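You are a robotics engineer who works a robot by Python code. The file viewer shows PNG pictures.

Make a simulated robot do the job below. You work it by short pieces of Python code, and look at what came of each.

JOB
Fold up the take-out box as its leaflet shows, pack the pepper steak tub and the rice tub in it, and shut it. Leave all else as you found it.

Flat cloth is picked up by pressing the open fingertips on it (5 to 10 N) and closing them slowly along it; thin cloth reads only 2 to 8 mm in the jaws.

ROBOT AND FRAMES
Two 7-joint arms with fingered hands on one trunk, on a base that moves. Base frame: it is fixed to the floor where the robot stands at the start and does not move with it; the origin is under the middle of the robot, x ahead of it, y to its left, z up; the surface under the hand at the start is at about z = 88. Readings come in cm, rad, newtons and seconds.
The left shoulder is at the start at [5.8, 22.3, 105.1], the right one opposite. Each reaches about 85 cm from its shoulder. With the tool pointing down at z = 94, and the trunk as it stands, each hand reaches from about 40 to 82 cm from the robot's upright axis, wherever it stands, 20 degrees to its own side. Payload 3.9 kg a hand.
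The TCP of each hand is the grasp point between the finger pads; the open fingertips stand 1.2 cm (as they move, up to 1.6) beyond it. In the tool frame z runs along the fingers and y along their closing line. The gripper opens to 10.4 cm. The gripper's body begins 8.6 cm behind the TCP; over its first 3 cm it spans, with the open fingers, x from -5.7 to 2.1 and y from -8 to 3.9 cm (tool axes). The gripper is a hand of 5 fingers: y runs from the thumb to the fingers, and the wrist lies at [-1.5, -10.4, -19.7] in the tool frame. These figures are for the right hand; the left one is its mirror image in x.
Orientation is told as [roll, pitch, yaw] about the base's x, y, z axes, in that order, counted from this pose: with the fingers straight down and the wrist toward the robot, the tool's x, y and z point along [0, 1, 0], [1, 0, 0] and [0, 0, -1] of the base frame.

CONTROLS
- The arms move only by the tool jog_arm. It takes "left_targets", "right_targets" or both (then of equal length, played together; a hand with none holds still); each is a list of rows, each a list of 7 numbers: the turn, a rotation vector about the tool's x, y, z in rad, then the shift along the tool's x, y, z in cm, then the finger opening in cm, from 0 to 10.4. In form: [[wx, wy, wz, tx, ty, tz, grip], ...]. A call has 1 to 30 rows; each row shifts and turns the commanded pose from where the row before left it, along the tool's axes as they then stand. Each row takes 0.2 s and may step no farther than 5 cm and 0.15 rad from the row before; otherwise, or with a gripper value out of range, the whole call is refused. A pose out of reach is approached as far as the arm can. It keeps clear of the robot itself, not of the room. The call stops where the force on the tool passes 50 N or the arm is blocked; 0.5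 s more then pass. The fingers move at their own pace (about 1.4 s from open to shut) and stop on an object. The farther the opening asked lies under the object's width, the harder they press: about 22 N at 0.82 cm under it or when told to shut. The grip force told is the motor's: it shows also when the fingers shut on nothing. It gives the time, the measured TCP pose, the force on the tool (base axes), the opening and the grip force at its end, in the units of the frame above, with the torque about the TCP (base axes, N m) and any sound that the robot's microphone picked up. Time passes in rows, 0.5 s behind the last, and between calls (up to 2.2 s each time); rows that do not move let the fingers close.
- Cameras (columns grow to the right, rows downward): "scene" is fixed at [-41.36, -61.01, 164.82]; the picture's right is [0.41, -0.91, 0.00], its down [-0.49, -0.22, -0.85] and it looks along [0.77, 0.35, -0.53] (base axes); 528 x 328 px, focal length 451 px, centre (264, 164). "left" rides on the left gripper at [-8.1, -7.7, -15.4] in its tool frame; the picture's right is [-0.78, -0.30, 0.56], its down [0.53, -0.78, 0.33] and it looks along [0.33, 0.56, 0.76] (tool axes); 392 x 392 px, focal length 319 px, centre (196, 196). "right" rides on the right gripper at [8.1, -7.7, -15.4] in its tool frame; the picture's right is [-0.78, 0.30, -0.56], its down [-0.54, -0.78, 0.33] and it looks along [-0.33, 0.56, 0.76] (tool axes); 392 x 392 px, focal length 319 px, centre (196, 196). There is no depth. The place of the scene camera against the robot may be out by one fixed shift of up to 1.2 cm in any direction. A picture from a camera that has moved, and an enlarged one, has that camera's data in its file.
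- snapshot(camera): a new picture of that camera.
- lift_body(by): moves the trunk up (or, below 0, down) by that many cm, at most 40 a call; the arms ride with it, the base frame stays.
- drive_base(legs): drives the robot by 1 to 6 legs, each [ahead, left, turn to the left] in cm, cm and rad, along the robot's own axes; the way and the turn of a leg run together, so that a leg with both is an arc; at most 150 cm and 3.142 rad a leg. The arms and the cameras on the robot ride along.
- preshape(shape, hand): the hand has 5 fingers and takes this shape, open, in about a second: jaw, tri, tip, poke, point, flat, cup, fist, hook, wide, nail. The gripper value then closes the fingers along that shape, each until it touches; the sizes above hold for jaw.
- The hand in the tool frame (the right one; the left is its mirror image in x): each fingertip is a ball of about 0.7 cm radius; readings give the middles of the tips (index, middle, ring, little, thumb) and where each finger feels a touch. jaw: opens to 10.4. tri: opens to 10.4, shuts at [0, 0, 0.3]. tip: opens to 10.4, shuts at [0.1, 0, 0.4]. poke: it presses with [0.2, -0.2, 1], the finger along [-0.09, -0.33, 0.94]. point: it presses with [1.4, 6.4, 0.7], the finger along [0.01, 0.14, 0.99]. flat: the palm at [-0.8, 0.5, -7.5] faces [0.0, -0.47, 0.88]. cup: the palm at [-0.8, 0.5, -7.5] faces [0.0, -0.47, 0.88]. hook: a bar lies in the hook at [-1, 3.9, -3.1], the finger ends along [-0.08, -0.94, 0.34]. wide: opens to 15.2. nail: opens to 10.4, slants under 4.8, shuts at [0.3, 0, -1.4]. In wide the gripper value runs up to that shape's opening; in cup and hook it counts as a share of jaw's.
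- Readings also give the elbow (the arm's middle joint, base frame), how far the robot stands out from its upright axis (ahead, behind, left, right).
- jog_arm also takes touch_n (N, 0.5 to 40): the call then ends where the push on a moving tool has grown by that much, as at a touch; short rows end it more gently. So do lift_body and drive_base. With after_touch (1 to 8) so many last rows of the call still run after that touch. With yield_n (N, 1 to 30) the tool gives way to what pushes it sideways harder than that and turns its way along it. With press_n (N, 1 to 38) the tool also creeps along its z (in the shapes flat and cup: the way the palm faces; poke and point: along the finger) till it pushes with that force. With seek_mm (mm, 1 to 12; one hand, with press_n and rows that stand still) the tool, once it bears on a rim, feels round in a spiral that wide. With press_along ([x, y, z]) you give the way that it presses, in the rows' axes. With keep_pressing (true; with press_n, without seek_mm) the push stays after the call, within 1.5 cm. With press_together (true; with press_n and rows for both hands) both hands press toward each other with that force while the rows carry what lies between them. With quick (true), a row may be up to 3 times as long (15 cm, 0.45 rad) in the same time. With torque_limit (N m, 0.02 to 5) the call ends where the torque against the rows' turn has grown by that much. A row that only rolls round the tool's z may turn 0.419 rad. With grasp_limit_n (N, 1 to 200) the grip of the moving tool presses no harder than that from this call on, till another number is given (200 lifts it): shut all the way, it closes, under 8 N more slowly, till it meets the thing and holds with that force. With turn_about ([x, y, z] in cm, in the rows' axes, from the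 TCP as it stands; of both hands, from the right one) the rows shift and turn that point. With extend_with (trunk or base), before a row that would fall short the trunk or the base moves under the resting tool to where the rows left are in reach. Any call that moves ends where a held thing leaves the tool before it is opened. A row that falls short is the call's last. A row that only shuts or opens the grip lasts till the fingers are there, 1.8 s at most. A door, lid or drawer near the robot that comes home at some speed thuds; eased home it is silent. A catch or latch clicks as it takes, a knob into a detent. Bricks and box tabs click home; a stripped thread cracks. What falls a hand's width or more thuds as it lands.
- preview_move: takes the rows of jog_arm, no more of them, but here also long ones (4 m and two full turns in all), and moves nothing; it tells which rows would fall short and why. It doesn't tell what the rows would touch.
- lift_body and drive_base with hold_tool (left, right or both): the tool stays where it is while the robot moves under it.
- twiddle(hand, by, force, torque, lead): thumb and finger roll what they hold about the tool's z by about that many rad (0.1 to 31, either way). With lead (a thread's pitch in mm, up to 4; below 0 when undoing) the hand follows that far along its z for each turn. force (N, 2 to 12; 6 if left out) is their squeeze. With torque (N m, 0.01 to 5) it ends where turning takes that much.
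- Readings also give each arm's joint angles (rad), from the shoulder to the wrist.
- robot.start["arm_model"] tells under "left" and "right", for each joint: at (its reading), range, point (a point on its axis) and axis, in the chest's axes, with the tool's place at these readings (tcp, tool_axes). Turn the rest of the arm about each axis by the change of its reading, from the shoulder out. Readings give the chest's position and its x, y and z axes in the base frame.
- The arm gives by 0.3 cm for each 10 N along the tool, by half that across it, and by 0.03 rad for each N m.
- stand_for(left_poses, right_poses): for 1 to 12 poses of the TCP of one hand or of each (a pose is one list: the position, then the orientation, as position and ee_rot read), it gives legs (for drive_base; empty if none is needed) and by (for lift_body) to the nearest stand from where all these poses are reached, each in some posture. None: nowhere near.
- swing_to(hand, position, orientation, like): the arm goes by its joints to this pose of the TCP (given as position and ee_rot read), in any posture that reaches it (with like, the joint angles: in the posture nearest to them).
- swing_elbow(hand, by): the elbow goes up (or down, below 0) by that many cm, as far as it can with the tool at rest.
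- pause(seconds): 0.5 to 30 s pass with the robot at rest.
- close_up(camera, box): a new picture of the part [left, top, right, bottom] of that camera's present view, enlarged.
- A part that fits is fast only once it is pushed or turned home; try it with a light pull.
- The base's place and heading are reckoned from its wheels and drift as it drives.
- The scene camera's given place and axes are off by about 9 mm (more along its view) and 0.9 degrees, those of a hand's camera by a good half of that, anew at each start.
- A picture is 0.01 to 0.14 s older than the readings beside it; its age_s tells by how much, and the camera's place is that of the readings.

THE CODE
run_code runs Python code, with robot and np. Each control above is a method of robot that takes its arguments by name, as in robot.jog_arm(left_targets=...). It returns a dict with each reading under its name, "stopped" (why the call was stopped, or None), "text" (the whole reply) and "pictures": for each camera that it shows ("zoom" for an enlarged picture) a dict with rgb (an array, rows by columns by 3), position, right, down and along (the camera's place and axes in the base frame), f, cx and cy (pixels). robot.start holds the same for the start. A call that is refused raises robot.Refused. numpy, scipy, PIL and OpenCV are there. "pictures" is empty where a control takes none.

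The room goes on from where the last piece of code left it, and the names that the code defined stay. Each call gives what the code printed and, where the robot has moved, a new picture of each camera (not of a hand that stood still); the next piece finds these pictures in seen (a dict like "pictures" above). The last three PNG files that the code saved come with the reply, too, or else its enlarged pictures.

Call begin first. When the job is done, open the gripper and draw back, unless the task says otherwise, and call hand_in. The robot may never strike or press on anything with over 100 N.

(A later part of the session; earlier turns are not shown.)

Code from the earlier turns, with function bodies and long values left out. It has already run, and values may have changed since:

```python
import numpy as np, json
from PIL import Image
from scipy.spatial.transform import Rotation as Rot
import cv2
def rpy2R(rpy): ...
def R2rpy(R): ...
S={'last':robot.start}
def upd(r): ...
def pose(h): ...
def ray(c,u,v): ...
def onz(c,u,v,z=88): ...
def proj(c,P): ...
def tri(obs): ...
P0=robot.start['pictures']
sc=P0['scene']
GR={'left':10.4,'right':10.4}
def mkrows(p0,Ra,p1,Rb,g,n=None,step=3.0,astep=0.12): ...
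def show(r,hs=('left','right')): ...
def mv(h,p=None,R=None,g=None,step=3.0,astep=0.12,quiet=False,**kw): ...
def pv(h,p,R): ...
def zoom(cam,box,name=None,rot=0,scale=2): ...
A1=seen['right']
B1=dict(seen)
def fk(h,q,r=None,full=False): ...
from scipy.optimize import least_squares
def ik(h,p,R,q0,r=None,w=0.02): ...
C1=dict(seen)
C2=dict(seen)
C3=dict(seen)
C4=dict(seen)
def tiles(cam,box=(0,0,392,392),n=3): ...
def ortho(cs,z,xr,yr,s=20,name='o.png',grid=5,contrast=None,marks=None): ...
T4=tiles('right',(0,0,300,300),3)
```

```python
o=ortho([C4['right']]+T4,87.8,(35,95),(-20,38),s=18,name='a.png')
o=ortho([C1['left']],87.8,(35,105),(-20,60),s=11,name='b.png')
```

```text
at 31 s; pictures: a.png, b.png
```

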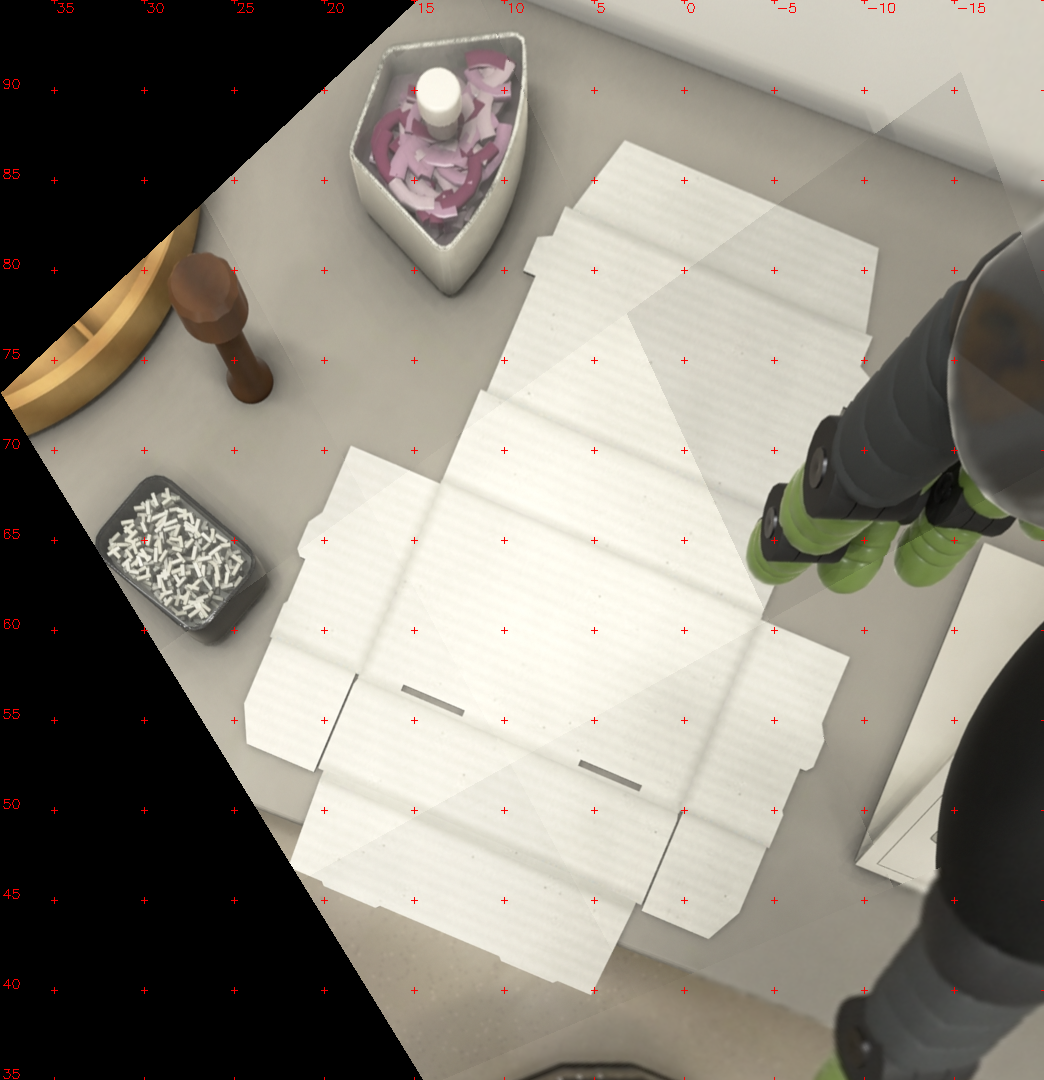

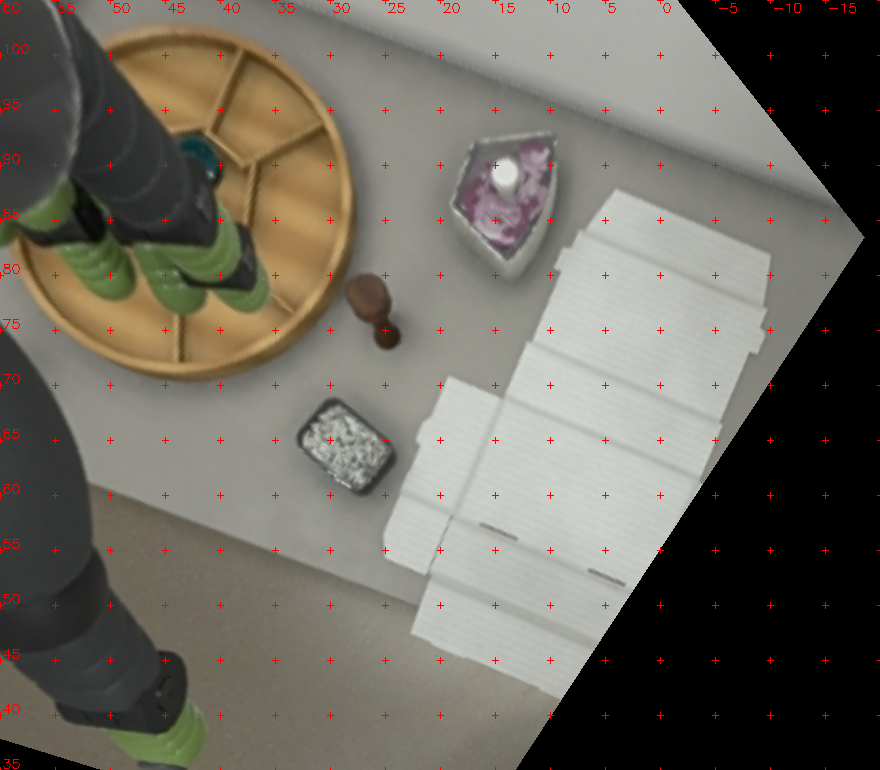

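```python
print('leaflet TL',tri([(A1,101,52),(C2['right'],60,160),(P0['right'],222,0),(sc,257,107)]))
print('leaflet BL',tri([(C3['right'],91,251),(C4['right'],192,287),(sc,221,205)]))
pv('left',[22,56,118],[0,0.35,1.3])
r=mv('left',[22,56,118],[0,0.35,1.3])
```

```text
leaflet TL (array([ 60.72, -14.73, 113.53]), [0.9741363077384778, 0.5134749967892234, 0.3646671886980535, 1.7451324194631177])
leaflet BL (array([46.78, -9.23, 87.28]), [0.48568370727385013, 0.5094439751173487, 0.954795161103319])
left hand would fall short: row 5 (row 5: joint 6 at its end (1 is at the shoulder); short by 0.5 cm and 0.017 rad; another posture of the arm reaches the last pose; with extend_with the robot looks for a place from which the rows are in reach)
left fingertips at the last pose, as now bent (base frame): [[24.1, 60.8, 115.8], [22.4, 61.3, 115.7], [20.9, 62.0, 116.0], [19.5, 62.8, 117.9], [20.6, 50.4, 119.9]]
t 33.4 stopped: None
  left [30.95, 47.84, 119.03] [-0.031, 0.29, 0.77] F [0.3, -0.2, 0.8] T [-0.01, 0.01, 0.01] w 10.36 gf 0.0 elb [3.6, 54.95, 122.96]
  >> left hand out of reach, approached as far as the arm can: row 7 (row 7: joint 6 at its end (1 is at the shoulder); short by 1.2 cm and 0.052 rad)
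at 33 s; pictures: scene, left
```

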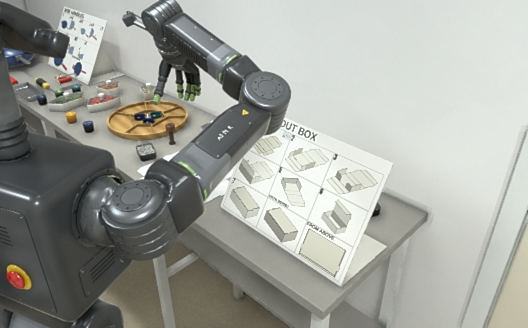

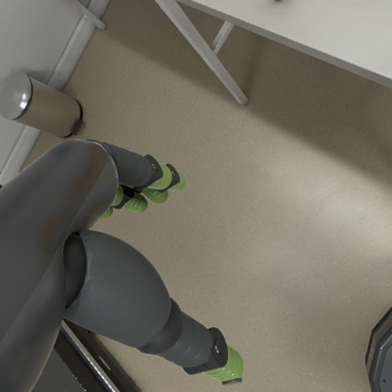

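```python
c=seen['left']
print(onz(c,140,390,0),onz(c,75,330,0),onz(c,100,392,0),onz(c,366,350,15),onz(c,245,102,0),onz(c,80,130,0),onz(c,250,392,0))
print(onz(C4['left'],75,365,0),onz(C4['left'],62,345,0))
r=mv('left',[38,42,119],[0,0.1,0.3])
r=mv('left',[34,48,116],[0,0.25,0.9])
```

```text
[-61.27 111.67   0.  ] [-51.09 159.35   0.  ] [-73.14 133.74   0.  ] [-0.05 27.44 15.  ] [82.74 94.4   0.  ] [ 57.45 192.22   0.  ] [-37.68  61.86   0.  ]
[ 59.32 190.68   0.  ] [ 72.83 197.12   0.  ]
t 34.9 stopped: None
  left [38.08, 42.1, 118.66] [0.003, 0.101, 0.3] F [-0.3, -0.2, -0.4] T [0.01, 0.03, 0.0] w 10.36 gf 0.0 elb [7.5, 54.66, 123.93]
t 36.6 stopped: None
  left [33.98, 48.15, 116.1] [0.002, 0.249, 0.902] F [-0.7, -0.4, -0.5] T [0.0, 0.0, 0.0] w 10.36 gf 0.1 elb [5.08, 54.74, 123.32]
at 37 s; pictures: scene, left
```

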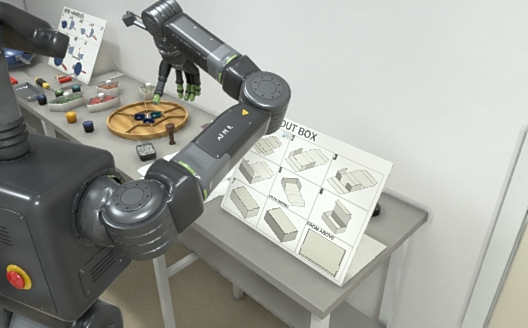

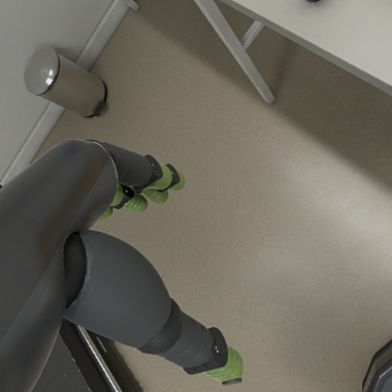

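```python
r=mv('right',[46,-14,120],[0,0.1,0.0])
r=mv('left',[46,18,120],[0,0.1,0])
r=upd(robot.drive_base(legs=[[-2.3,30,0],[0,0,-0.362]])); print(r['text'])
```

```text
t 38.3 stopped: None
  right [46.07, -14.23, 119.81] [0.003, 0.097, 0.002] F [0.3, 0.1, -1.0] T [-0.02, 0.0, -0.02] w 10.4 gf 0.1 elb [27.13, -41.84, 127.97]
t 41.2 stopped: None
  left [46.11, 17.8, 119.74] [-0.001, 0.1, -0.003] F [0.4, -0.4, 0.7] T [0.01, 0.0, 0.01] w 10.36 gf 0.0 elb [24.81, 43.91, 129.12]
t: 44.6
left_position: [46.77, 30.54, 119.87]
left_ee_rot: [0.0, 0.1, -0.365]
left_contact_force: [0.2, 0.4, 0.5]
left_torque: [0.02, 0.01, -0.02]
left_width: 10.36
left_grip_force: 0.0
left_shape: jaw
left_fingertips: [[-0.55, 5.9, 0.31], [1.13, 5.87, 0.36], [2.82, 5.98, 0.01], [4.28, 5.71, -1.93], [-0.03, -5.92, 0.3]]
left_joint angles: [1.885, 0.789, -1.321, 1.861, 1.422, -1.686, 1.04]
left_elbow: [36.25, 62.75, 128.99]
right_position: [35.5, 0.63, 119.84]
right_ee_rot: [0.004, 0.098, -0.364]
right_contact_force: [0.4, 0.4, 0.5]
right_torque: [-0.02, 0.0, -0.02]
right_width: 10.4
right_grip_force: 0.1
right_shape: jaw
right_fingertips: [[0.55, 5.77, 0.3], [-1.11, 5.91, 0.4], [-2.86, 5.85, 0.03], [-4.28, 5.75, -1.92], [0.02, -5.82, 0.17]]
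right_joint angles: [1.813, 0.681, -1.229, 1.841, 1.365, -1.759, 1.1]
right_elbow: [7.98, -18.37, 128.01]
trunk travel left (down, up): [-32.8, 6.3]
robot x, y, heading: [-2.84, 30.29, -0.368]
stands out: [54.1, 34.9, 51.4, 48.7]
chest position: [-4.89, 31.22, 121.47]
chest axes: [[0.9339, -0.357, -0.0172], [0.3571, 0.9341, -0.0006], [0.0163, -0.0056, 0.9999]]
at 45 s; pictures: scene, right, left
```

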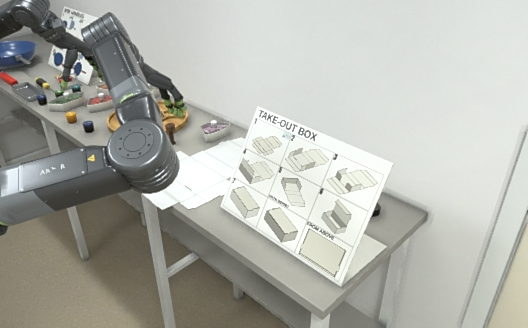

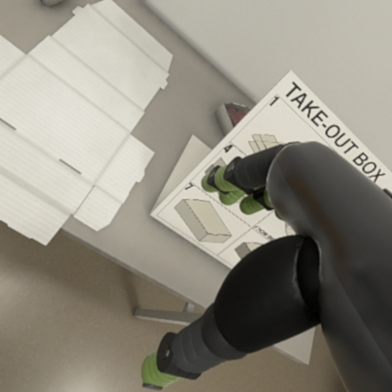

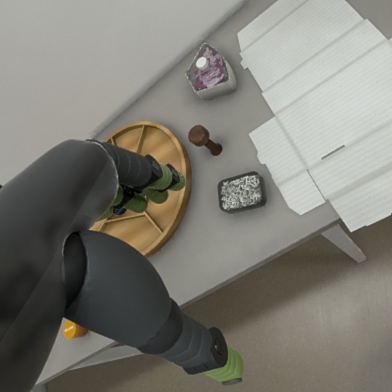

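```python
TH=-0.36; OW=np.array([-2.84,30.29,0]); RW=Rot.from_euler('z',TH).as_matrix()
def toW(p): return (np.array(p,float)-OW)@RW
def toB(p): return np.array(p,float)@RW.T+OW
def pose(h,r=None):
    r=r or S['last']; return toW(r[h+'_position']), RW.T@rpy2R(r[h+'_ee_rot'])
def W(c):
    d=dict(c); d['position']=toW(c['position'])
    for k in ('right','down','along'): d[k]=RW.T@np.array(c[k])
    return d
def tips(h,r=None):
    r=r or S['last']; p,R=pose(h,r); return p+np.array(r[h+'_fingertips'])@R.T
def show(r,hs=('left','right')):
    print('t',r.get('t'),'stopped:',r.get('stopped'))
    for h in hs:
        if h+'_position' in r:
            p,R=pose(h,r)
            print(' ',h,p,R2rpy(R),'F',RW.T@np.array(r[h+'_contact_force']),'T',RW.T@np.array(r[h+'_torque']),'w',r[h+'_width'],'gf',r[h+'_grip_force'],'q',np.array(r[h+'_joint angles']))
    for l in r['text'].split('\n'):
        if any(w in l.lower() for w in ('sound','click','thud','short','touch','crack','mean','press')): print('  >>',l)
def ikW(h,p,R,q0=None,r=None):
    if np.shape(R)==(3,): R=rpy2R(R)
    return ik(h,toB(p),RW@R,np.array(S['last'][h+'_joint angles']) if q0 is None else np.array(q0),r)
def shape(s,h):
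    r=upd(robot.preshape(shape=s,hand=h)); GR[h]=min(r[h+'_width'],15.2 if s=='wide' else 10.4); print(s,h,r[h+'_width'],r[h+'_fingertips']); return r
def snap(cam): 
    r=robot.snapshot(camera=cam); return W(r['pictures'][cam])
def zat(cam,P,half,name=None,scale=1.5):
    c=snap(cam); u,v=proj(c,P); Hh,Ww=c['rgb'].shape[:2]; hx=half*Ww/Hh
    l=int(np.clip(u-hx,0,Ww-2*hx)); t=int(np.clip(v-half,0,Hh-2*half))
    z=W(robot.close_up(camera=cam,box=[l,t,int(l+2*hx),int(t+2*half)])['pictures']['zoom'])
    if name:
        im=Image.fromarray(z['rgb']); im.resize((int(im.width*scale),int(im.height*scale)),Image.LANCZOS).save(name)
    return z
D1={k:W(v) for k,v in seen.items()}
print(pose('left'),pose('right'))
o=ortho([D1['right']],87.8,(42,105),(-40,20),s=12,name='a.png')
o=ortho([D1['left']],87.8,(42,105),(-15,45),s=12,name='b.png')
r=mv('right',[45,-32,118],[0,0,0])
```

```text
(array([ 46.34,  17.71, 119.87]), array([[ 0.  ,  0.99, -0.1 ],
       [ 1.  , -0.  ,  0.  ],
       [ 0.  , -0.1 , -1.  ]])) (array([ 46.33, -14.25, 119.84]), array([[ 0. ,  1. , -0.1],
       [ 1. , -0. ,  0. ],
       [ 0. , -0.1, -1. ]]))
t 47.0 stopped: None
  right [ 45.09 -32.03 118.13] [ 0. -0.  0.] F [-0.38  0.71 -0.2 ] T [-0.05  0.04  0.  ] w 10.4 gf 0.0 q [ 1.66  1.19 -1.12  1.97  1.35 -1.57  0.73]
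at 47 s; pictures: scene, right, a.png, b.png
```

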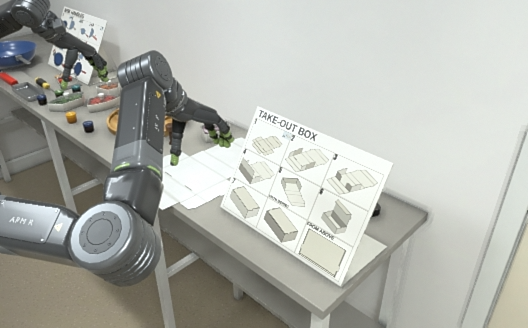

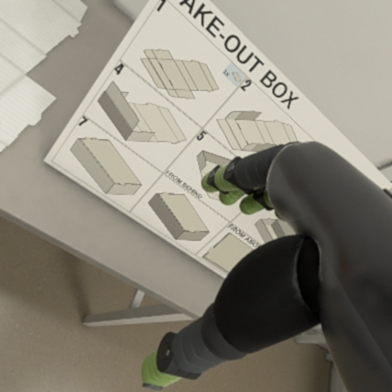

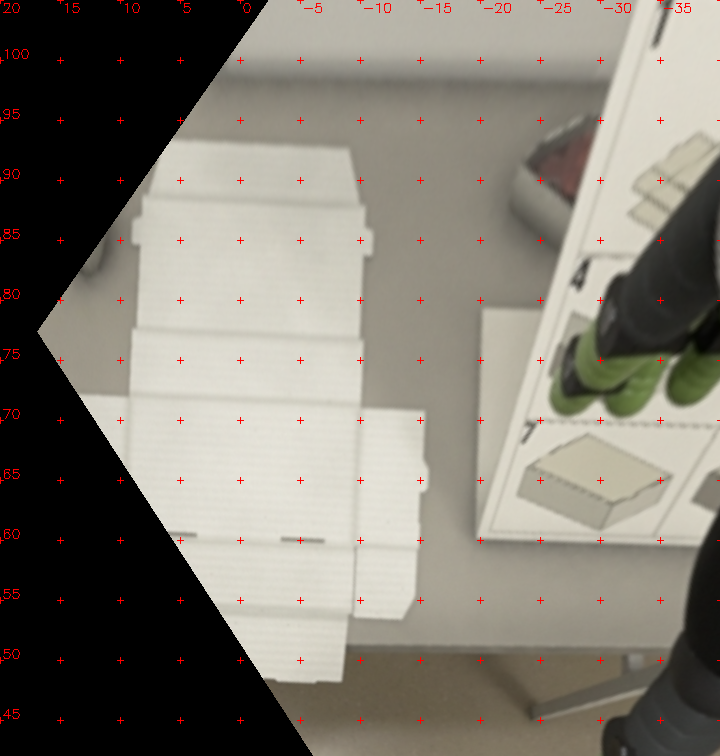

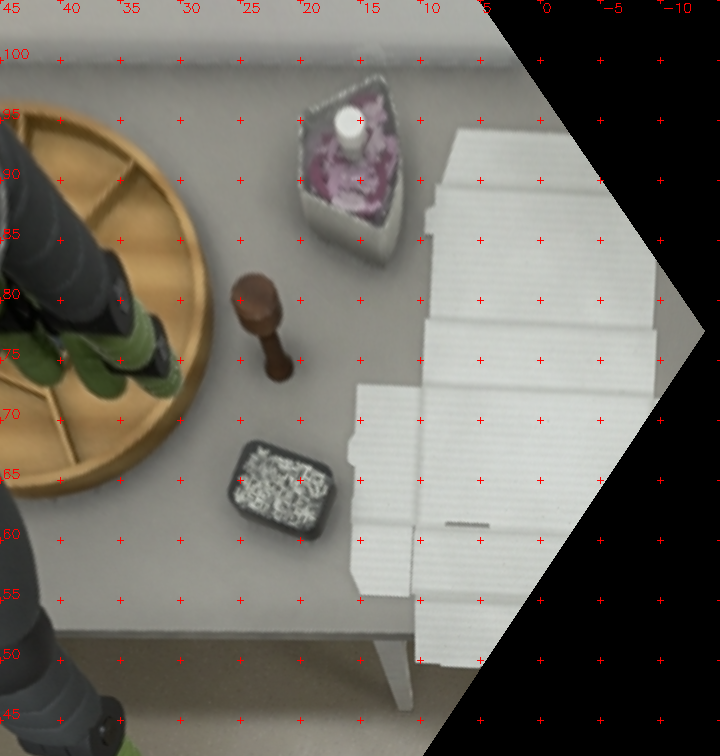

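```python
r=mv('right',[44,-32,122],[0,0,-0.4])
ims=[]
for s in ('point','poke','nail','flat'):
    shape(s,'right')
    if s=='nail':
        r=mv('right',g=3.0); r=mv('right',g=3.0); print(r['right_fingertips'])
    p,R=pose('right')
    z=zat('scene',p+R@np.array([0,0,-6]),42)
    ims.append(np.hstack([z['rgb'],cv2.resize(snap('right')['rgb'],(328,328))]))
Image.fromarray(np.vstack(ims[:2])).save('a.png');Image.fromarray(np.vstack(ims[2:])).save('b.png')
```

```text
t 48.2 stopped: None
  right [ 43.92 -31.87 121.92] [-0.    0.01 -0.4 ] F [ 0.08 -0.5  -0.5 ] T [-0.02  0.03 -0.01] w 10.4 gf 0.0 q [ 1.79  1.06 -1.13  1.96  1.26 -1.89  1.12]
point right 0.03 [[1.31, 5.98, 0.25], [-0.93, -0.66, -5.52], [-2.51, -1.04, -5.99], [-3.76, -1.0, -6.06], [1.75, 3.33, -2.63]]
poke right 0.03 [[0.12, 0.82, 0.5], [-0.9, -0.35, -4.49], [-2.52, -0.76, -4.88], [-3.8, -0.88, -5.59], [1.07, 0.13, -3.89]]
nail right 9.6 [[0.02, 5.5, 0.29], [-0.83, -0.39, -4.67], [-2.49, -0.67, -5.54], [-3.53, -0.94, -6.25], [0.03, -5.71, 0.26]]
t 54.3 stopped: None
  right [ 43.94 -31.88 121.91] [-0.    0.01 -0.4 ] F [-0.12 -0.26 -0.3 ] T [ 0.03 -0.01 -0.01] w 3.06 gf 0.1 q [ 1.79  1.06 -1.13  1.96  1.26 -1.89  1.12]
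  >> left_mean force: [-0.03, -0.02, -0.07]
  >> right_mean force: [0.18, 0.09, 0.17]
t 54.7 stopped: None
  right [ 43.94 -31.88 121.91] [-0.    0.01 -0.4 ] F [ 0.46 -1.22  0.2 ] T [ 0.01 -0.05 -0.01] w 2.99 gf 0.0 q [ 1.79  1.06 -1.13  1.96  1.26 -1.89  1.12]
  >> left_mean force: [-0.03, 0.0, -0.15]
  >> right_mean force: [0.19, 0.06, 0.49]
[[0.25, 2.35, -1.37], [-0.82, -0.46, -4.68], [-2.49, -0.67, -5.54], [-3.58, -0.83, -6.11], [0.16, -2.27, -1.53]]
flat right 9.6 [[1.07, 9.22, -2.01], [-1.09, 10.43, -1.67], [-3.18, 9.08, -1.71], [-5.66, 6.82, -2.99], [4.64, 5.35, -4.71]]
at 56 s; pictures: scene, right, a.png, b.png
```

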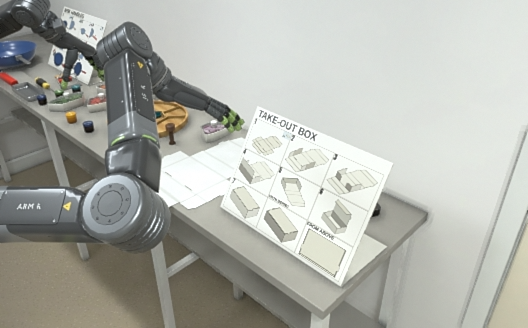

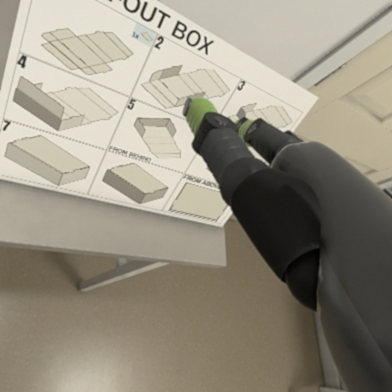

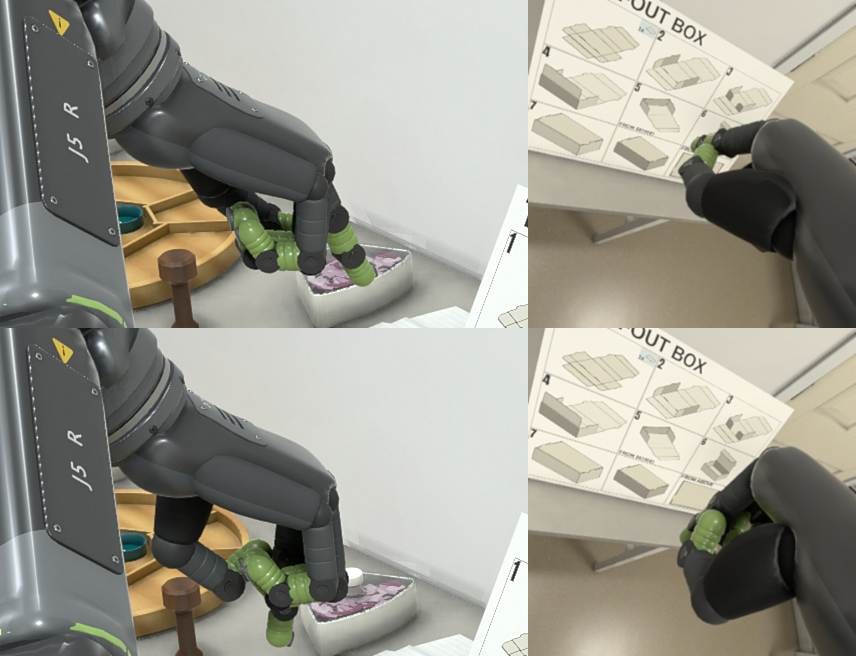

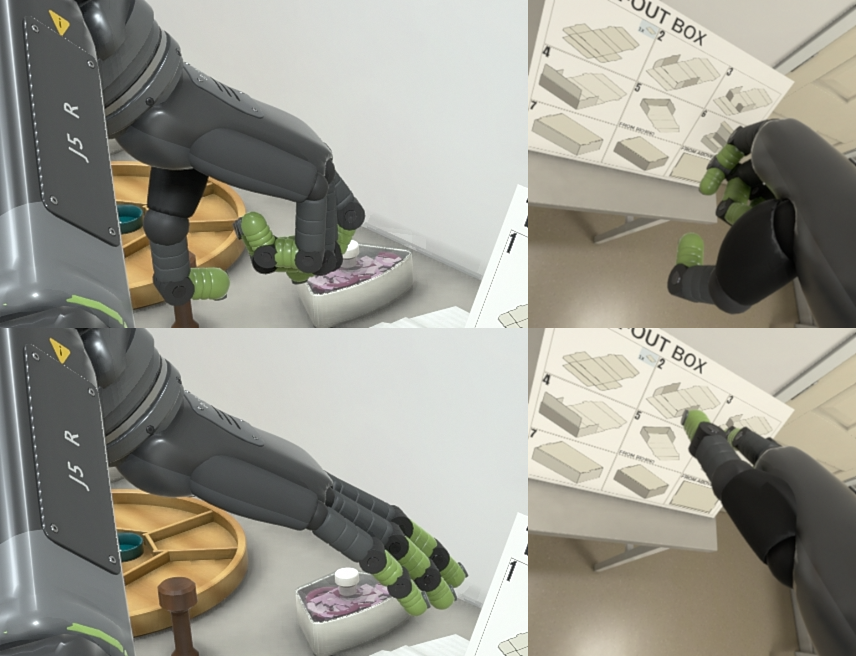

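```python
CAMT={'right':dict(p=np.array([8.1,-7.7,-15.4])),'left':dict(p=np.array([-8.1,-7.7,-15.4]))}
for h in ('left','right'):
    c=W(robot.snapshot(camera=h)['pictures'][h]); p,R=pose(h)
    CAMT[h]=dict(p=R.T@(c['position']-p),R=R.T@np.array([c['right'],c['down'],c['along']]).T)
    print(h,CAMT[h])
def lookpose(h,P,rpy,dist,uv=None):
    if uv is None: uv=(150,150) if h=='right' else (242,150)
    R=rpy2R(rpy); d=np.array([(uv[0]-196)/319,(uv[1]-196)/319,1]); d/=np.linalg.norm(d)
    return np.array(P,float)-R@(CAMT[h]['R']@d)*dist-R@CAMT[h]['p']
shape('point','right');shape('point','left')
GR={'left':0.0,'right':0.0}
ors=[[0,0,0.1],[0,0.3,0.5],[0.2,0.1,1.0],[0,-0.3,0.5],[0.25,0.3,-0.1]]
for o in ors:
    p=lookpose('right',[67,0,88],o,48); print(p,ikW('right',p,o))
```

```text
left {'p': array([ -8.11,  -7.63, -15.49]), 'R': array([[-0.78,  0.54,  0.33],
       [-0.3 , -0.78,  0.56],
       [ 0.56,  0.33,  0.76]])}
right {'p': array([  7.98,  -7.85, -15.41]), 'R': array([[-0.78, -0.53, -0.34],
       [ 0.29, -0.78,  0.56],
       [-0.56,  0.33,  0.76]])}
point right 0.0 [[1.41, 6.52, -0.07], [-1.05, -0.73, -5.32], [-2.51, -1.1, -5.68], [-3.77, -0.92, -6.07], [1.82, 3.37, -2.7]]
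point left 0.02 [[-1.41, 6.63, -0.23], [1.03, -0.68, -5.5], [2.52, -1.01, -5.73], [3.74, -1.07, -6.15], [-1.83, 3.46, -2.82]]
[ 45.65  -3.23 109.89] (array([ 1.59,  0.45, -1.32,  1.95,  1.03, -1.66,  1.3 ]), 1.2797391991595351e-05)
[ 55.12  -7.73 115.29] (array([ 1.68,  0.32, -1.2 ,  1.2 ,  1.38, -1.65,  0.34]), 5.589000071582929e-05)
[ 61.11 -19.19 111.29] (array([ 1.56,  0.38, -0.96,  0.67,  1.57, -1.62, -0.63]), 0.0001674927626083949)
[ 43.76 -13.93 102.54] (array([ 1.27,  1.08, -1.34,  2.3 ,  0.73, -0.95,  0.91]), 4.699854094053773e-05)
[ 52.02  -5.   114.38] (array([ 1.62,  0.43, -1.18,  1.5 ,  1.32, -1.64,  1.23]), 1.947193308610469e-05)
at 58 s; pictures: scene, right, left
```

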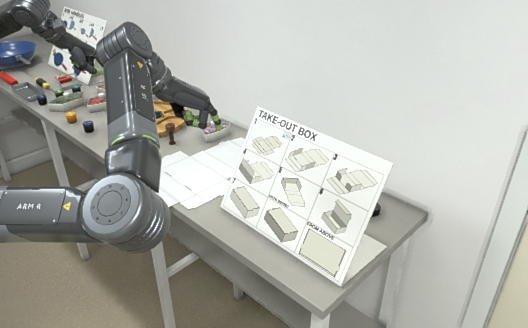

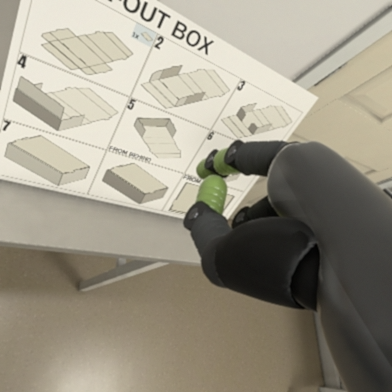

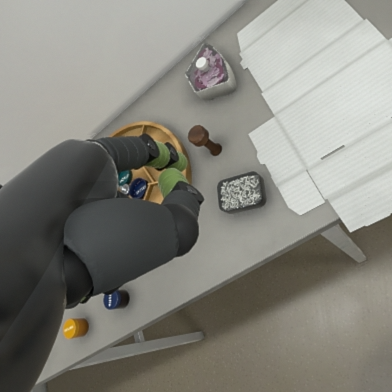

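```python
CAL={'left':[],'right':[]}
r=mv('left',[42,36,118],[0,0,0],quiet=True)
r=mv('right',[44,-14,118],[0,0,0],quiet=True)
for o,d in [([0,0,0.1],48),([0.25,0.3,-0.1],46),([0,0.3,0.5],46),([0.2,0.15,0.85],50),([0,-0.3,0.5],50)]:
    r=mv('right',lookpose('right',[67,0,88],o,d),o); robot.pause(seconds=0.5); CAL['right'].append(snap('right'))
r=mv('right',[42,-32,116],[0,0,0],quiet=True)
for o,d in [([0,0,0.1],48),([0.25,0.3,-0.1],46),([0,0.3,0.5],46),([0.2,0.15,0.85],50),([0,-0.3,0.5],50)]:
    o=[-o[0],o[1],-o[2]]
    r=mv('left',lookpose('left',[67,0,88],o,d),o); robot.pause(seconds=0.5); CAL['left'].append(snap('left'))
Image.fromarray(np.vstack([np.hstack([c['rgb'] for c in CAL[h]]) for h in ('right','left')])).save('a.png')
```

```text
t 64.9 stopped: None
  right [ 45.77  -3.36 109.89] [0.  0.  0.1] F [ 0.09  0.04 -0.8 ] T [ 0.01  0.01 -0.01] w 0.0 gf 0.1 q [ 1.65  0.47 -1.36  1.96  1.08 -1.63  1.33]
t 66.8 stopped: None
  right [ 52.66  -4.7  112.56] [ 0.25  0.3  -0.1 ] F [-0.66 -0.25  1.  ] T [-0.01  0.01  0.02] w 0.0 gf 0.0 q [ 1.62  0.44 -1.22  1.5   1.33 -1.6   1.23]
t 69.1 stopped: None
  right [ 55.89  -7.59 113.37] [-0.   0.3  0.5] F [-0.48 -1.57 -0.2 ] T [-0.    0.03 -0.01] w 0.0 gf 0.1 q [ 1.71  0.34 -1.29  1.19  1.44 -1.59  0.34]
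t 71.0 stopped: None
  right [ 58.36 -17.96 114.1 ] [0.19 0.15 0.85] F [0.53 0.3  0.7 ] T [-0.01  0.01  0.01] w 0.0 gf 0.1 q [ 1.62  0.51 -1.09  0.98  1.65 -1.58 -0.28]
t 73.4 stopped: None
  right [ 42.18 -14.36 103.71] [ 0.01 -0.3   0.5 ] F [ 0.26 -0.97 -0.1 ] T [-0.02  0.02 -0.01] w 0.0 gf 0.1 q [ 1.11  1.1  -1.1   2.37  0.79 -1.04  0.84]
t 79.9 stopped: None
  left [ 45.38   3.35 109.64] [ 0.   0.  -0.1] F [ 0.32  0.01 -0.5 ] T [ 0.   -0.01 -0.03] w 0.02 gf 0.1 q [ 1.71  0.48 -1.44  1.98  1.11 -1.59  1.38]
t 82.4 stopped: None
  left [ 52.52   5.38 112.37] [-0.25  0.29  0.1 ] F [ 0.83 -0.22 -0.3 ] T [0.01 0.   0.03] w 0.02 gf 0.0 q [ 1.68  0.48 -1.31  1.52  1.4  -1.54  1.25]
t 84.5 stopped: None
  left [ 55.7    7.88 113.53] [-0.   0.3 -0.5] F [-0.13  0.06  0.3 ] T [ 0.02  0.01 -0.02] w 0.02 gf 0.1 q [ 1.72  0.36 -1.31  1.22  1.46 -1.57  0.35]
t 86.9 stopped: None
  left [ 58.44  18.08 113.91] [-0.2   0.15 -0.84] F [0.61 0.66 0.5 ] T [0.01 0.   0.04] w 0.02 gf 0.1 q [ 1.64  0.54 -1.16  1.    1.71 -1.55 -0.26]
t 89.7 stopped: None
  left [ 41.7   14.74 103.56] [ 0.  -0.3 -0.5] F [-0.21 -0.29 -0.4 ] T [-0.05  0.01  0.  ] w 0.02 gf 0.2 q [ 1.2   1.14 -1.19  2.4   0.79 -1.01  0.89]
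at 90 s; pictures: scene, right, left, a.png
```

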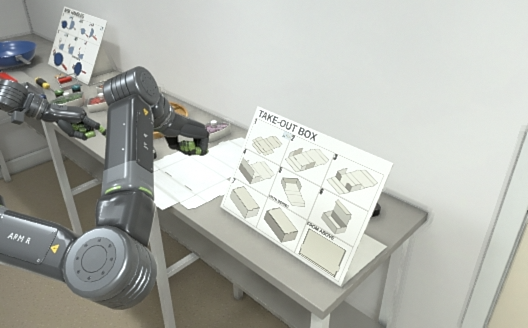

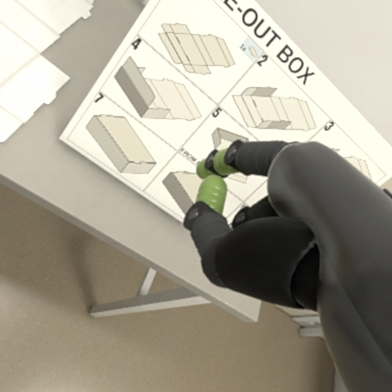

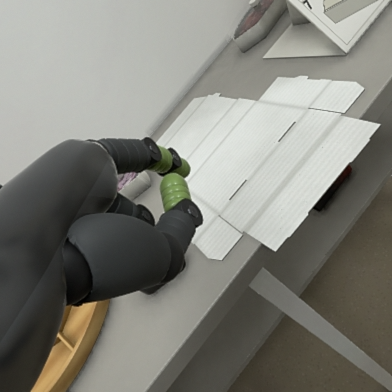

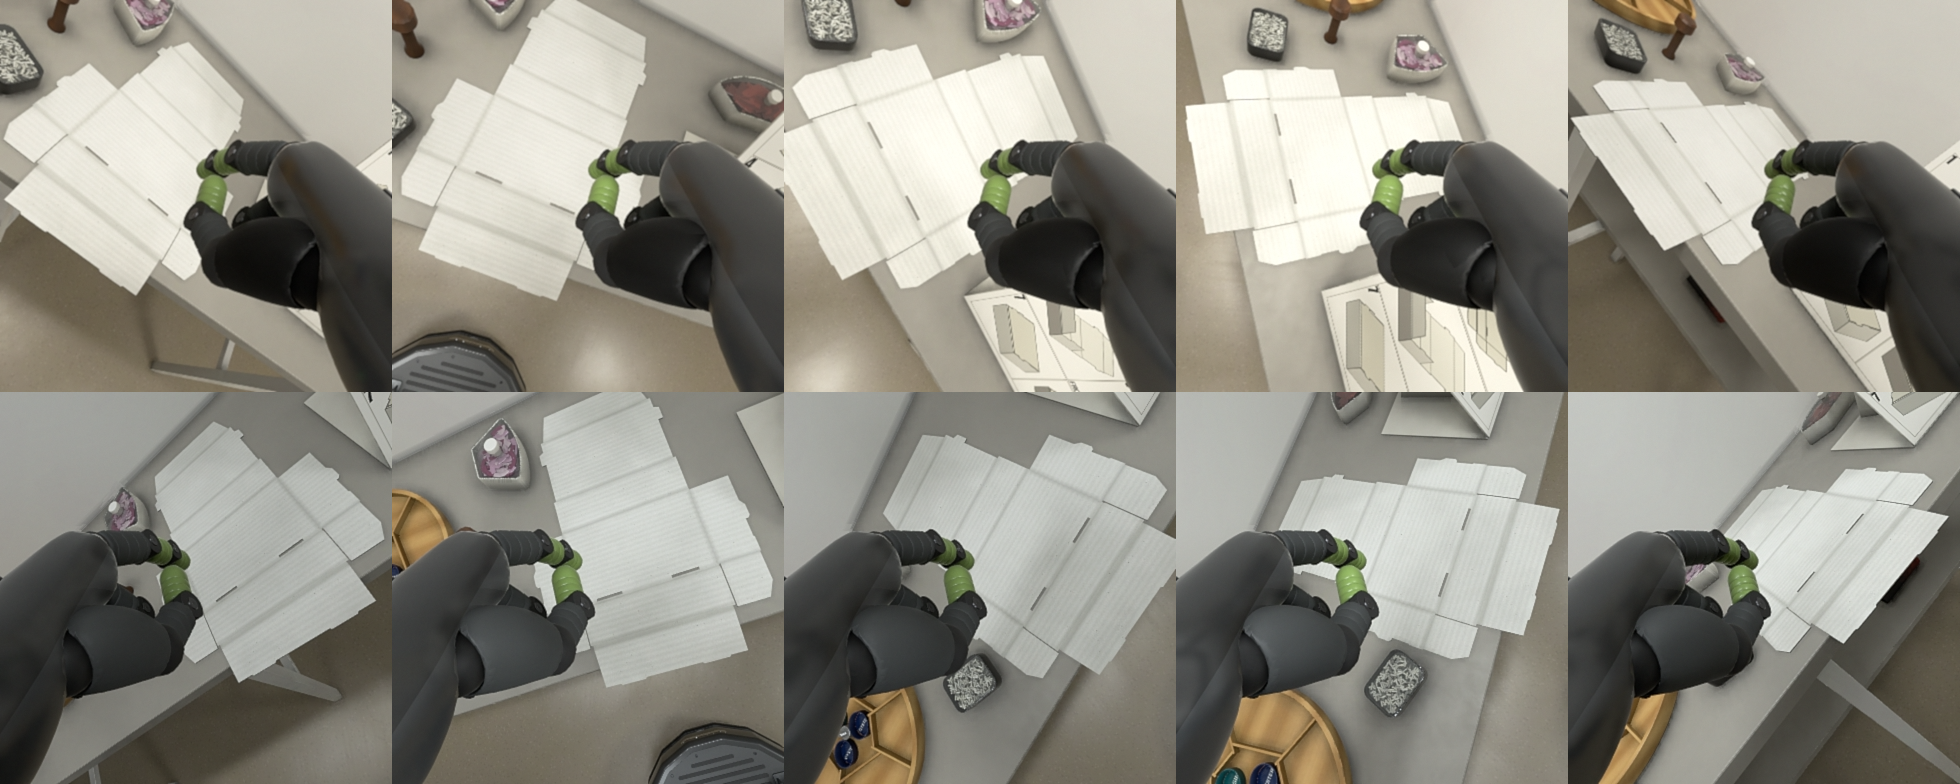

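```python
from scipy.ndimage import map_coordinates, gaussian_filter
def corr(c,x):
    Rc=np.array([c['right'],c['down'],c['along']]).T
    d=dict(c); d['position']=c['position']+Rc@x[:3]; R2=Rc@Rot.from_rotvec(x[3:6]).as_matrix()
    d['right'],d['down'],d['along']=R2.T; return d
E=[((11.6,14.6),(11.6,10.3)),((11.6,-10.3),(11.6,-14.6)),((7.8,15.1),(11.2,15.1)),((11.2,-15.1),(7.8,-15.1)),
   ((-5.8,10.3),(-5.8,13.6)),((-5.8,-13.6),(-5.8,-10.3)),((-11,9.5),(-6.8,9.5)),((-6.8,-9.5),(-11,-9.5)),((-11.3,-2.8),(-11.3,2.8)),
   ((17.8,9.3),(24,9.3)),((24,-9.3),(17.8,-9.3)),((33.2,7.3),(33.2,-7.3)),((-3.2,15),(-0.4,15)),((-0.4,-15),(-3.2,-15)),((12.2,9.7),(16.8,9.7)),((16.8,-9.7),(12.2,-9.7))]
E=np.array(E,float)
b0=np.array([60.4,0.55,-0.04])
def b2w(uv,b,z):
    uv=np.atleast_2d(uv);c,s=np.cos(b[2]),np.sin(b[2])
    return np.c_[b[0]+c*uv[:,0]-s*uv[:,1],b[1]+s*uv[:,0]+c*uv[:,1],np.full(len(uv),z)]
def edges(x):
    off=x[13:].reshape(-1,2);out=[]
    for e,o in zip(E,off):
        t=e[1]-e[0];t/=np.linalg.norm(t);n=np.array([-t[1],t[0]])
        out.append(b2w(np.array([e[0]+n*o[0],e[1]+n*o[1]]),b0,x[12]))
    return out
views=[(h,c) for h in ('right','left') for c in CAL[h]]
def detect(x,rad):
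    obs=[]
    for vi,(h,c) in enumerate(views):
        cc=corr(c,x[:6] if h=='right' else x[6:12]);im=c['rgb'].astype(float);g=gaussian_filter(im[...,2],0.6)
        for ei,e in enumerate(edges(x)):
            a,b=proj(cc,e);L=np.linalg.norm(b-a)
            if L<8: continue
            t=(b-a)/L;n=np.array([t[1],-t[0]])
            ins=proj(cc,b2w([8,0],b0,x[12]))[0]
            ee=e[1]-e[0]; nw=np.array([-ee[1],ee[0],0]);nw/=np.linalg.norm(nw)
            q=proj(cc,(e[0]+e[1])/2+nw*0.5)-(a+b)/2
            if q@n<0:n=-n
            for s in np.linspace(0.15,0.85,6):
                p=a+(b-a)*s;ds=np.arange(-rad-2,rad+2.01,0.25);pts=p+ds[:,None]*n
                if pts.min()<2 or pts.max()>390: continue
                pr=map_coordinates(g,[pts[:,1]-.5,pts[:,0]-.5],order=3,prefilter=False)
                if pr.min()<60: continue
                gr=np.gradient(pr); 
                k=8+np.argmax(np.abs(gr[8:-8]))
                if abs(gr[k])<2.5: continue
                w=np.abs(gr[k-5:k+6])**2; d=(w*ds[k-5:k+6]).sum()/w.sum()
                obs.append((vi,ei,*(p+d*n)))
    return np.array(obs)
def res(x,obs):
    ed=edges(x);r=np.zeros(len(obs))
    for vi,(h,c) in enumerate(views):
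        cc=corr(c,x[:6] if h=='right' else x[6:12]);m=np.where(obs[:,0]==vi)[0]
        pp=proj(cc,np.array(ed).reshape(-1,3)).reshape(-1,2,2)[obs[m,1].astype(int)]
        t=pp[:,1]-pp[:,0];t/=np.linalg.norm(t,axis=1)[:,None];d=obs[m,2:]-pp[:,0]
        r[m]=t[:,0]*d[:,1]-t[:,1]*d[:,0]
    return np.r_[r,x[0:3]/0.4,x[3:6]/0.008,x[6:9]/0.4,x[9:12]/0.008,(x[13::2]-x[14::2])/0.3]
x=np.r_[np.zeros(12),87.8,np.zeros(2*len(E))]
for rad in (8,5,3,2):
    obs=detect(x,rad);s=least_squares(res,x,args=(obs,),loss='soft_l1',f_scale=0.5,x_scale='jac');x=s.x
    print(len(obs),np.median(np.abs(s.fun[:len(obs)])),np.round(x[:3],2),np.round(x[3:6]*1000,1),np.round(x[6:9],2),np.round(x[9:12]*1000,1),x[12])
for e in edges(x): print(e[:,:2].ravel())
CORR={'right':x[:6].copy(),'left':x[6:12].copy(),'scene':np.zeros(6)}; XE=x.copy()
```

```text
723 0.2076788147308104 [ 0.13 -0.35 -0.17] [ 0.6  3.5 -1.6] [ 0.42 -0.25 -0.54] [ 1.7  1.  -0.6] 88.24372423822116
736 0.2168683878854758 [ 0.13 -0.34 -0.28] [ 0.7  3.9 -2.4] [ 0.43 -0.24 -0.64] [ 1.7  0.8 -1.2] 88.24253258895189
750 0.21107955323659708 [ 0.11 -0.36 -0.24] [ 0.4  4.  -2. ] [ 0.41 -0.23 -0.6 ] [ 1.9  1.3 -0.7] 88.24560465369942
751 0.2131859284875759 [ 0.11 -0.34 -0.26] [ 0.7  3.8 -1.6] [ 0.41 -0.23 -0.64] [ 1.8  1.2 -0.4] 88.2484974361124
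[72.57 14.67 72.41 10.38]
[ 71.49 -10.2   71.33 -14.5 ]
[68.77 14.72 72.17 14.55]
[ 70.97 -15.53  67.57 -15.38]
[54.92 11.08 55.06 14.37]
[ 53.82 -12.8   53.97  -9.5 ]
[49.76  9.71 53.96  9.72]
[53.21 -9.   49.02 -8.61]
[48.9  -1.79 49.15  3.8 ]
[78.53  8.53 84.73  8.24]
[ 83.98 -10.36  77.79 -10.08]
[93.94  6.51 93.25 -8.07]
[57.78 15.09 60.58 14.96]
[ 59.38 -14.83  56.59 -14.71]
[72.95  9.11 77.55  8.92]
[ 76.78 -10.39  72.18 -10.17]
at 90 s; pictures: none, as the robot has not moved
```

```python
def Wc(c,cam): return corr(W(c),CORR[cam])
def snap(cam): return Wc(robot.snapshot(camera=cam)['pictures'][cam],cam)
def cu(cam,box): return Wc(robot.close_up(camera=cam,box=[int(b) for b in box])['pictures']['zoom'],cam)
def save(c,name,scale=1.5):
    im=Image.fromarray(c['rgb'] if isinstance(c,dict) else c); im.resize((int(im.width*scale),int(im.height*scale)),Image.LANCZOS).save(name)
def zat(cam,P,half,name=None,scale=1.5):
    c=snap(cam); u,v=proj(c,P); Hh,Ww=c['rgb'].shape[:2]; hx=half*Ww/Hh
    l=int(np.clip(u-hx,0,Ww-2*hx)); t=int(np.clip(v-half,0,Hh-2*half))
    z=cu(cam,[l,t,l+2*hx,t+2*half])
    if name: save(z,name,scale)
    return z
save(cu('left',[290,150,370,230]),'b.png')
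r=mv('left',lookpose('left',[66,0,88],[-0.1,0.3,-0.5],40,(250,130)),[-0.1,0.3,-0.5])
TL=[cu('left',[l,t,l+98,t+98]) for l in (98,196,294) for t in (0,98,196)]
o=ortho([snap('left')]+TL,88.25,(46,96),(-22,22),s=24,name='a.png',contrast=(90,240))
```

```text
t 92.1 stopped: None
  left [ 57.52  11.5  106.8 ] [-0.11  0.3  -0.5 ] F [-0.28  0.75  0.5 ] T [ 0.04 -0.01 -0.03] w 0.02 gf 0.0 q [ 1.56  0.45 -1.25  1.19  1.44 -1.49  0.27]
at 92 s; pictures: scene, left, b.png, a.png
```

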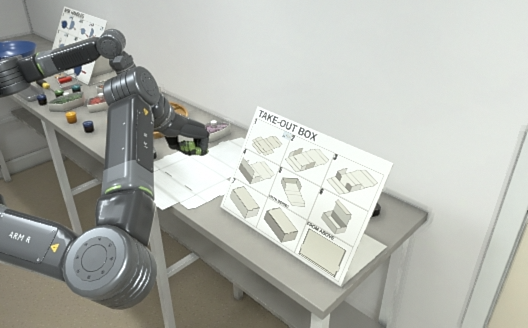

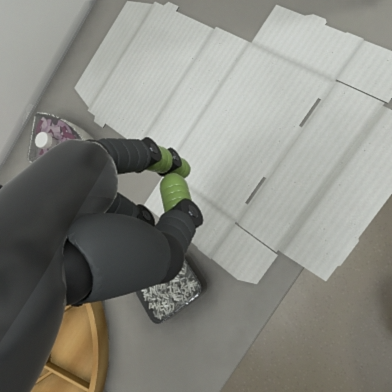

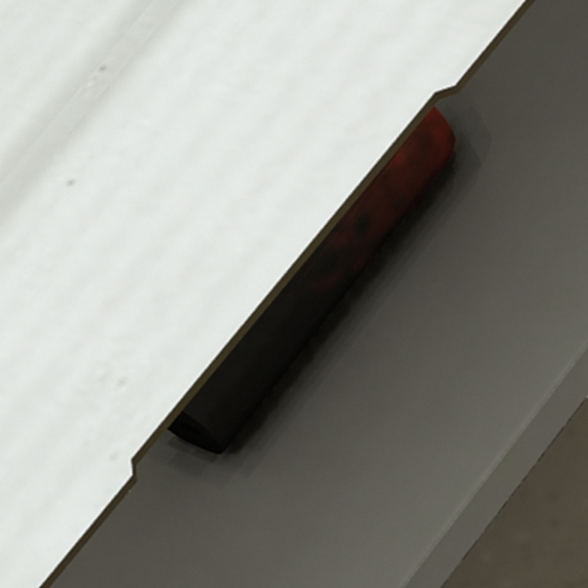

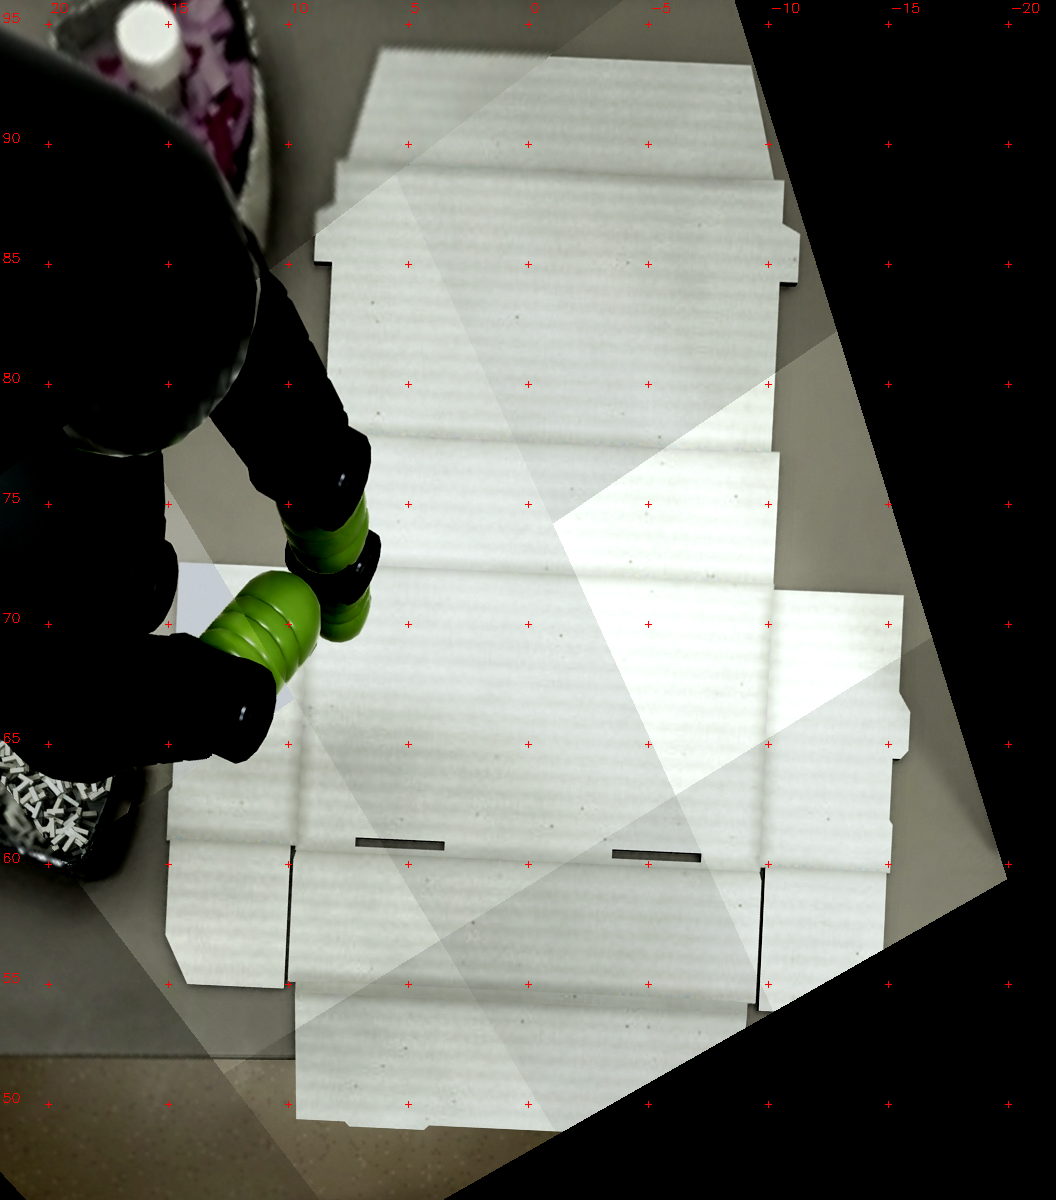

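```python
shape('jaw','left')
r=mv('left',[68.6,1.1,96],[0,0,-0.9],g=5.0)
r=mv('left',[68.6,1.1,91.0],[0,0,-0.9],g=5.0)
print(tips('left'))
r=mv('left',[68.6,1.1,88.8],[0,0,-0.9],step=0.25,touch_n=3)
print(tips('left')); print(r['text'])
```

```text
jaw left 9.59 [[-0.6, 6.0, 0.32], [1.16, 5.03, 0.57], [2.88, 5.56, 0.2], [4.3, 4.84, -1.53], [-0.14, -5.31, 0.37]]
t 95.8 stopped: None
  left [68.47  1.31 96.24] [ 0.   0.  -0.9] F [ 0.74 -0.26 -0.1 ] T [-0.02 -0.01  0.05] w 4.98 gf 0.0 q [ 1.43 -0.01 -1.14  0.4   1.46 -1.03 -0.62]
t 97.9 stopped: None
  left [68.28  1.1  90.92] [-0.01 -0.   -0.9 ] F [-0.14 -0.48 -0.8 ] T [-0.    0.01 -0.01] w 5.01 gf 0.1 q [ 1.42 -0.17 -1.72  0.03  2.19 -0.94 -0.9 ]
[[69.82 -1.81 90.56]
 [71.09 -0.7  90.46]
 [72.49  0.29 90.79]
 [73.79  1.09 92.12]
 [66.26  3.71 90.63]]
t 99.1 stopped: None
  left [68.56  1.05 90.94] [-0.01 -0.01 -0.9 ] F [ 1.02 -0.15  0.2 ] T [-0.    0.01 -0.02] w 5.01 gf 0.0 q [ 1.43 -0.16 -1.72  0.05  2.19 -0.93 -0.89]
  >> left hand out of reach, approached as far as the arm can: row 1 (row 1: joint 4 at its end (1 is at the shoulder); short by 0.4 cm and 0.0 rad)
[[70.11 -1.86 90.59]
 [71.37 -0.75 90.49]
 [72.77  0.24 90.82]
 [74.07  1.04 92.14]
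 [66.53  3.65 90.65]]
t: 99.1
left_position: [61.69, 7.12, 90.94]
left_ee_rot: [-0.005, -0.007, -1.258]
left_contact_force: [0.9, -0.5, 0.2]
left_torque: [0.0, 0.01, -0.02]
left_width: 5.01
left_grip_force: 0.0
left_shape: jaw
left_fingertips: [[-0.6, 3.24, 0.38], [1.08, 3.16, 0.47], [2.79, 3.26, 0.13], [4.3, 3.45, -1.2], [0.04, -3.3, 0.27]]
left_joint angles: [1.426, -0.161, -1.723, 0.052, 2.187, -0.932, -0.885]
left_elbow: [33.84, 32.54, 115.64]
left hand out of reach, approached as far as the arm can: row 1 (row 1: joint 4 at its end (1 is at the shoulder); short by 0.4 cm and 0.0 rad)
right_position: [25.05, -14.48, 116.02]
right_ee_rot: [0.0, 0.004, -0.364]
right_contact_force: [-0.4, -0.8, 0.4]
right_torque: [-0.02, 0.0, -0.04]
right_width: 0.0
right_grip_force: 0.0
right_shape: point
right_fingertips: [[1.38, 6.28, 0.03], [-1.06, -0.81, -5.73], [-2.54, -0.88, -6.3], [-3.72, -1.03, -6.66], [1.72, 3.13, -2.7]]
right_joint angles: [1.513, 1.25, -0.948, 2.094, 1.354, -1.614, 0.768]
right_elbow: [-8.74, -23.66, 121.14]
left joints allow a turn about the tool's z of: [0.0, 0.0]
trunk travel left (down, up): [-32.5, 6.6]
robot x, y, heading: [-2.84, 30.28, -0.368]
stands out: [75.3, 35.1, 28.3, 60.6]
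chest position: [-4.92, 30.88, 121.05]
chest axes: [[0.9341, -0.3566, -0.0192], [0.3567, 0.9342, 0.0019], [0.0172, -0.0086, 0.9998]]
at 99 s; pictures: scene, left
```

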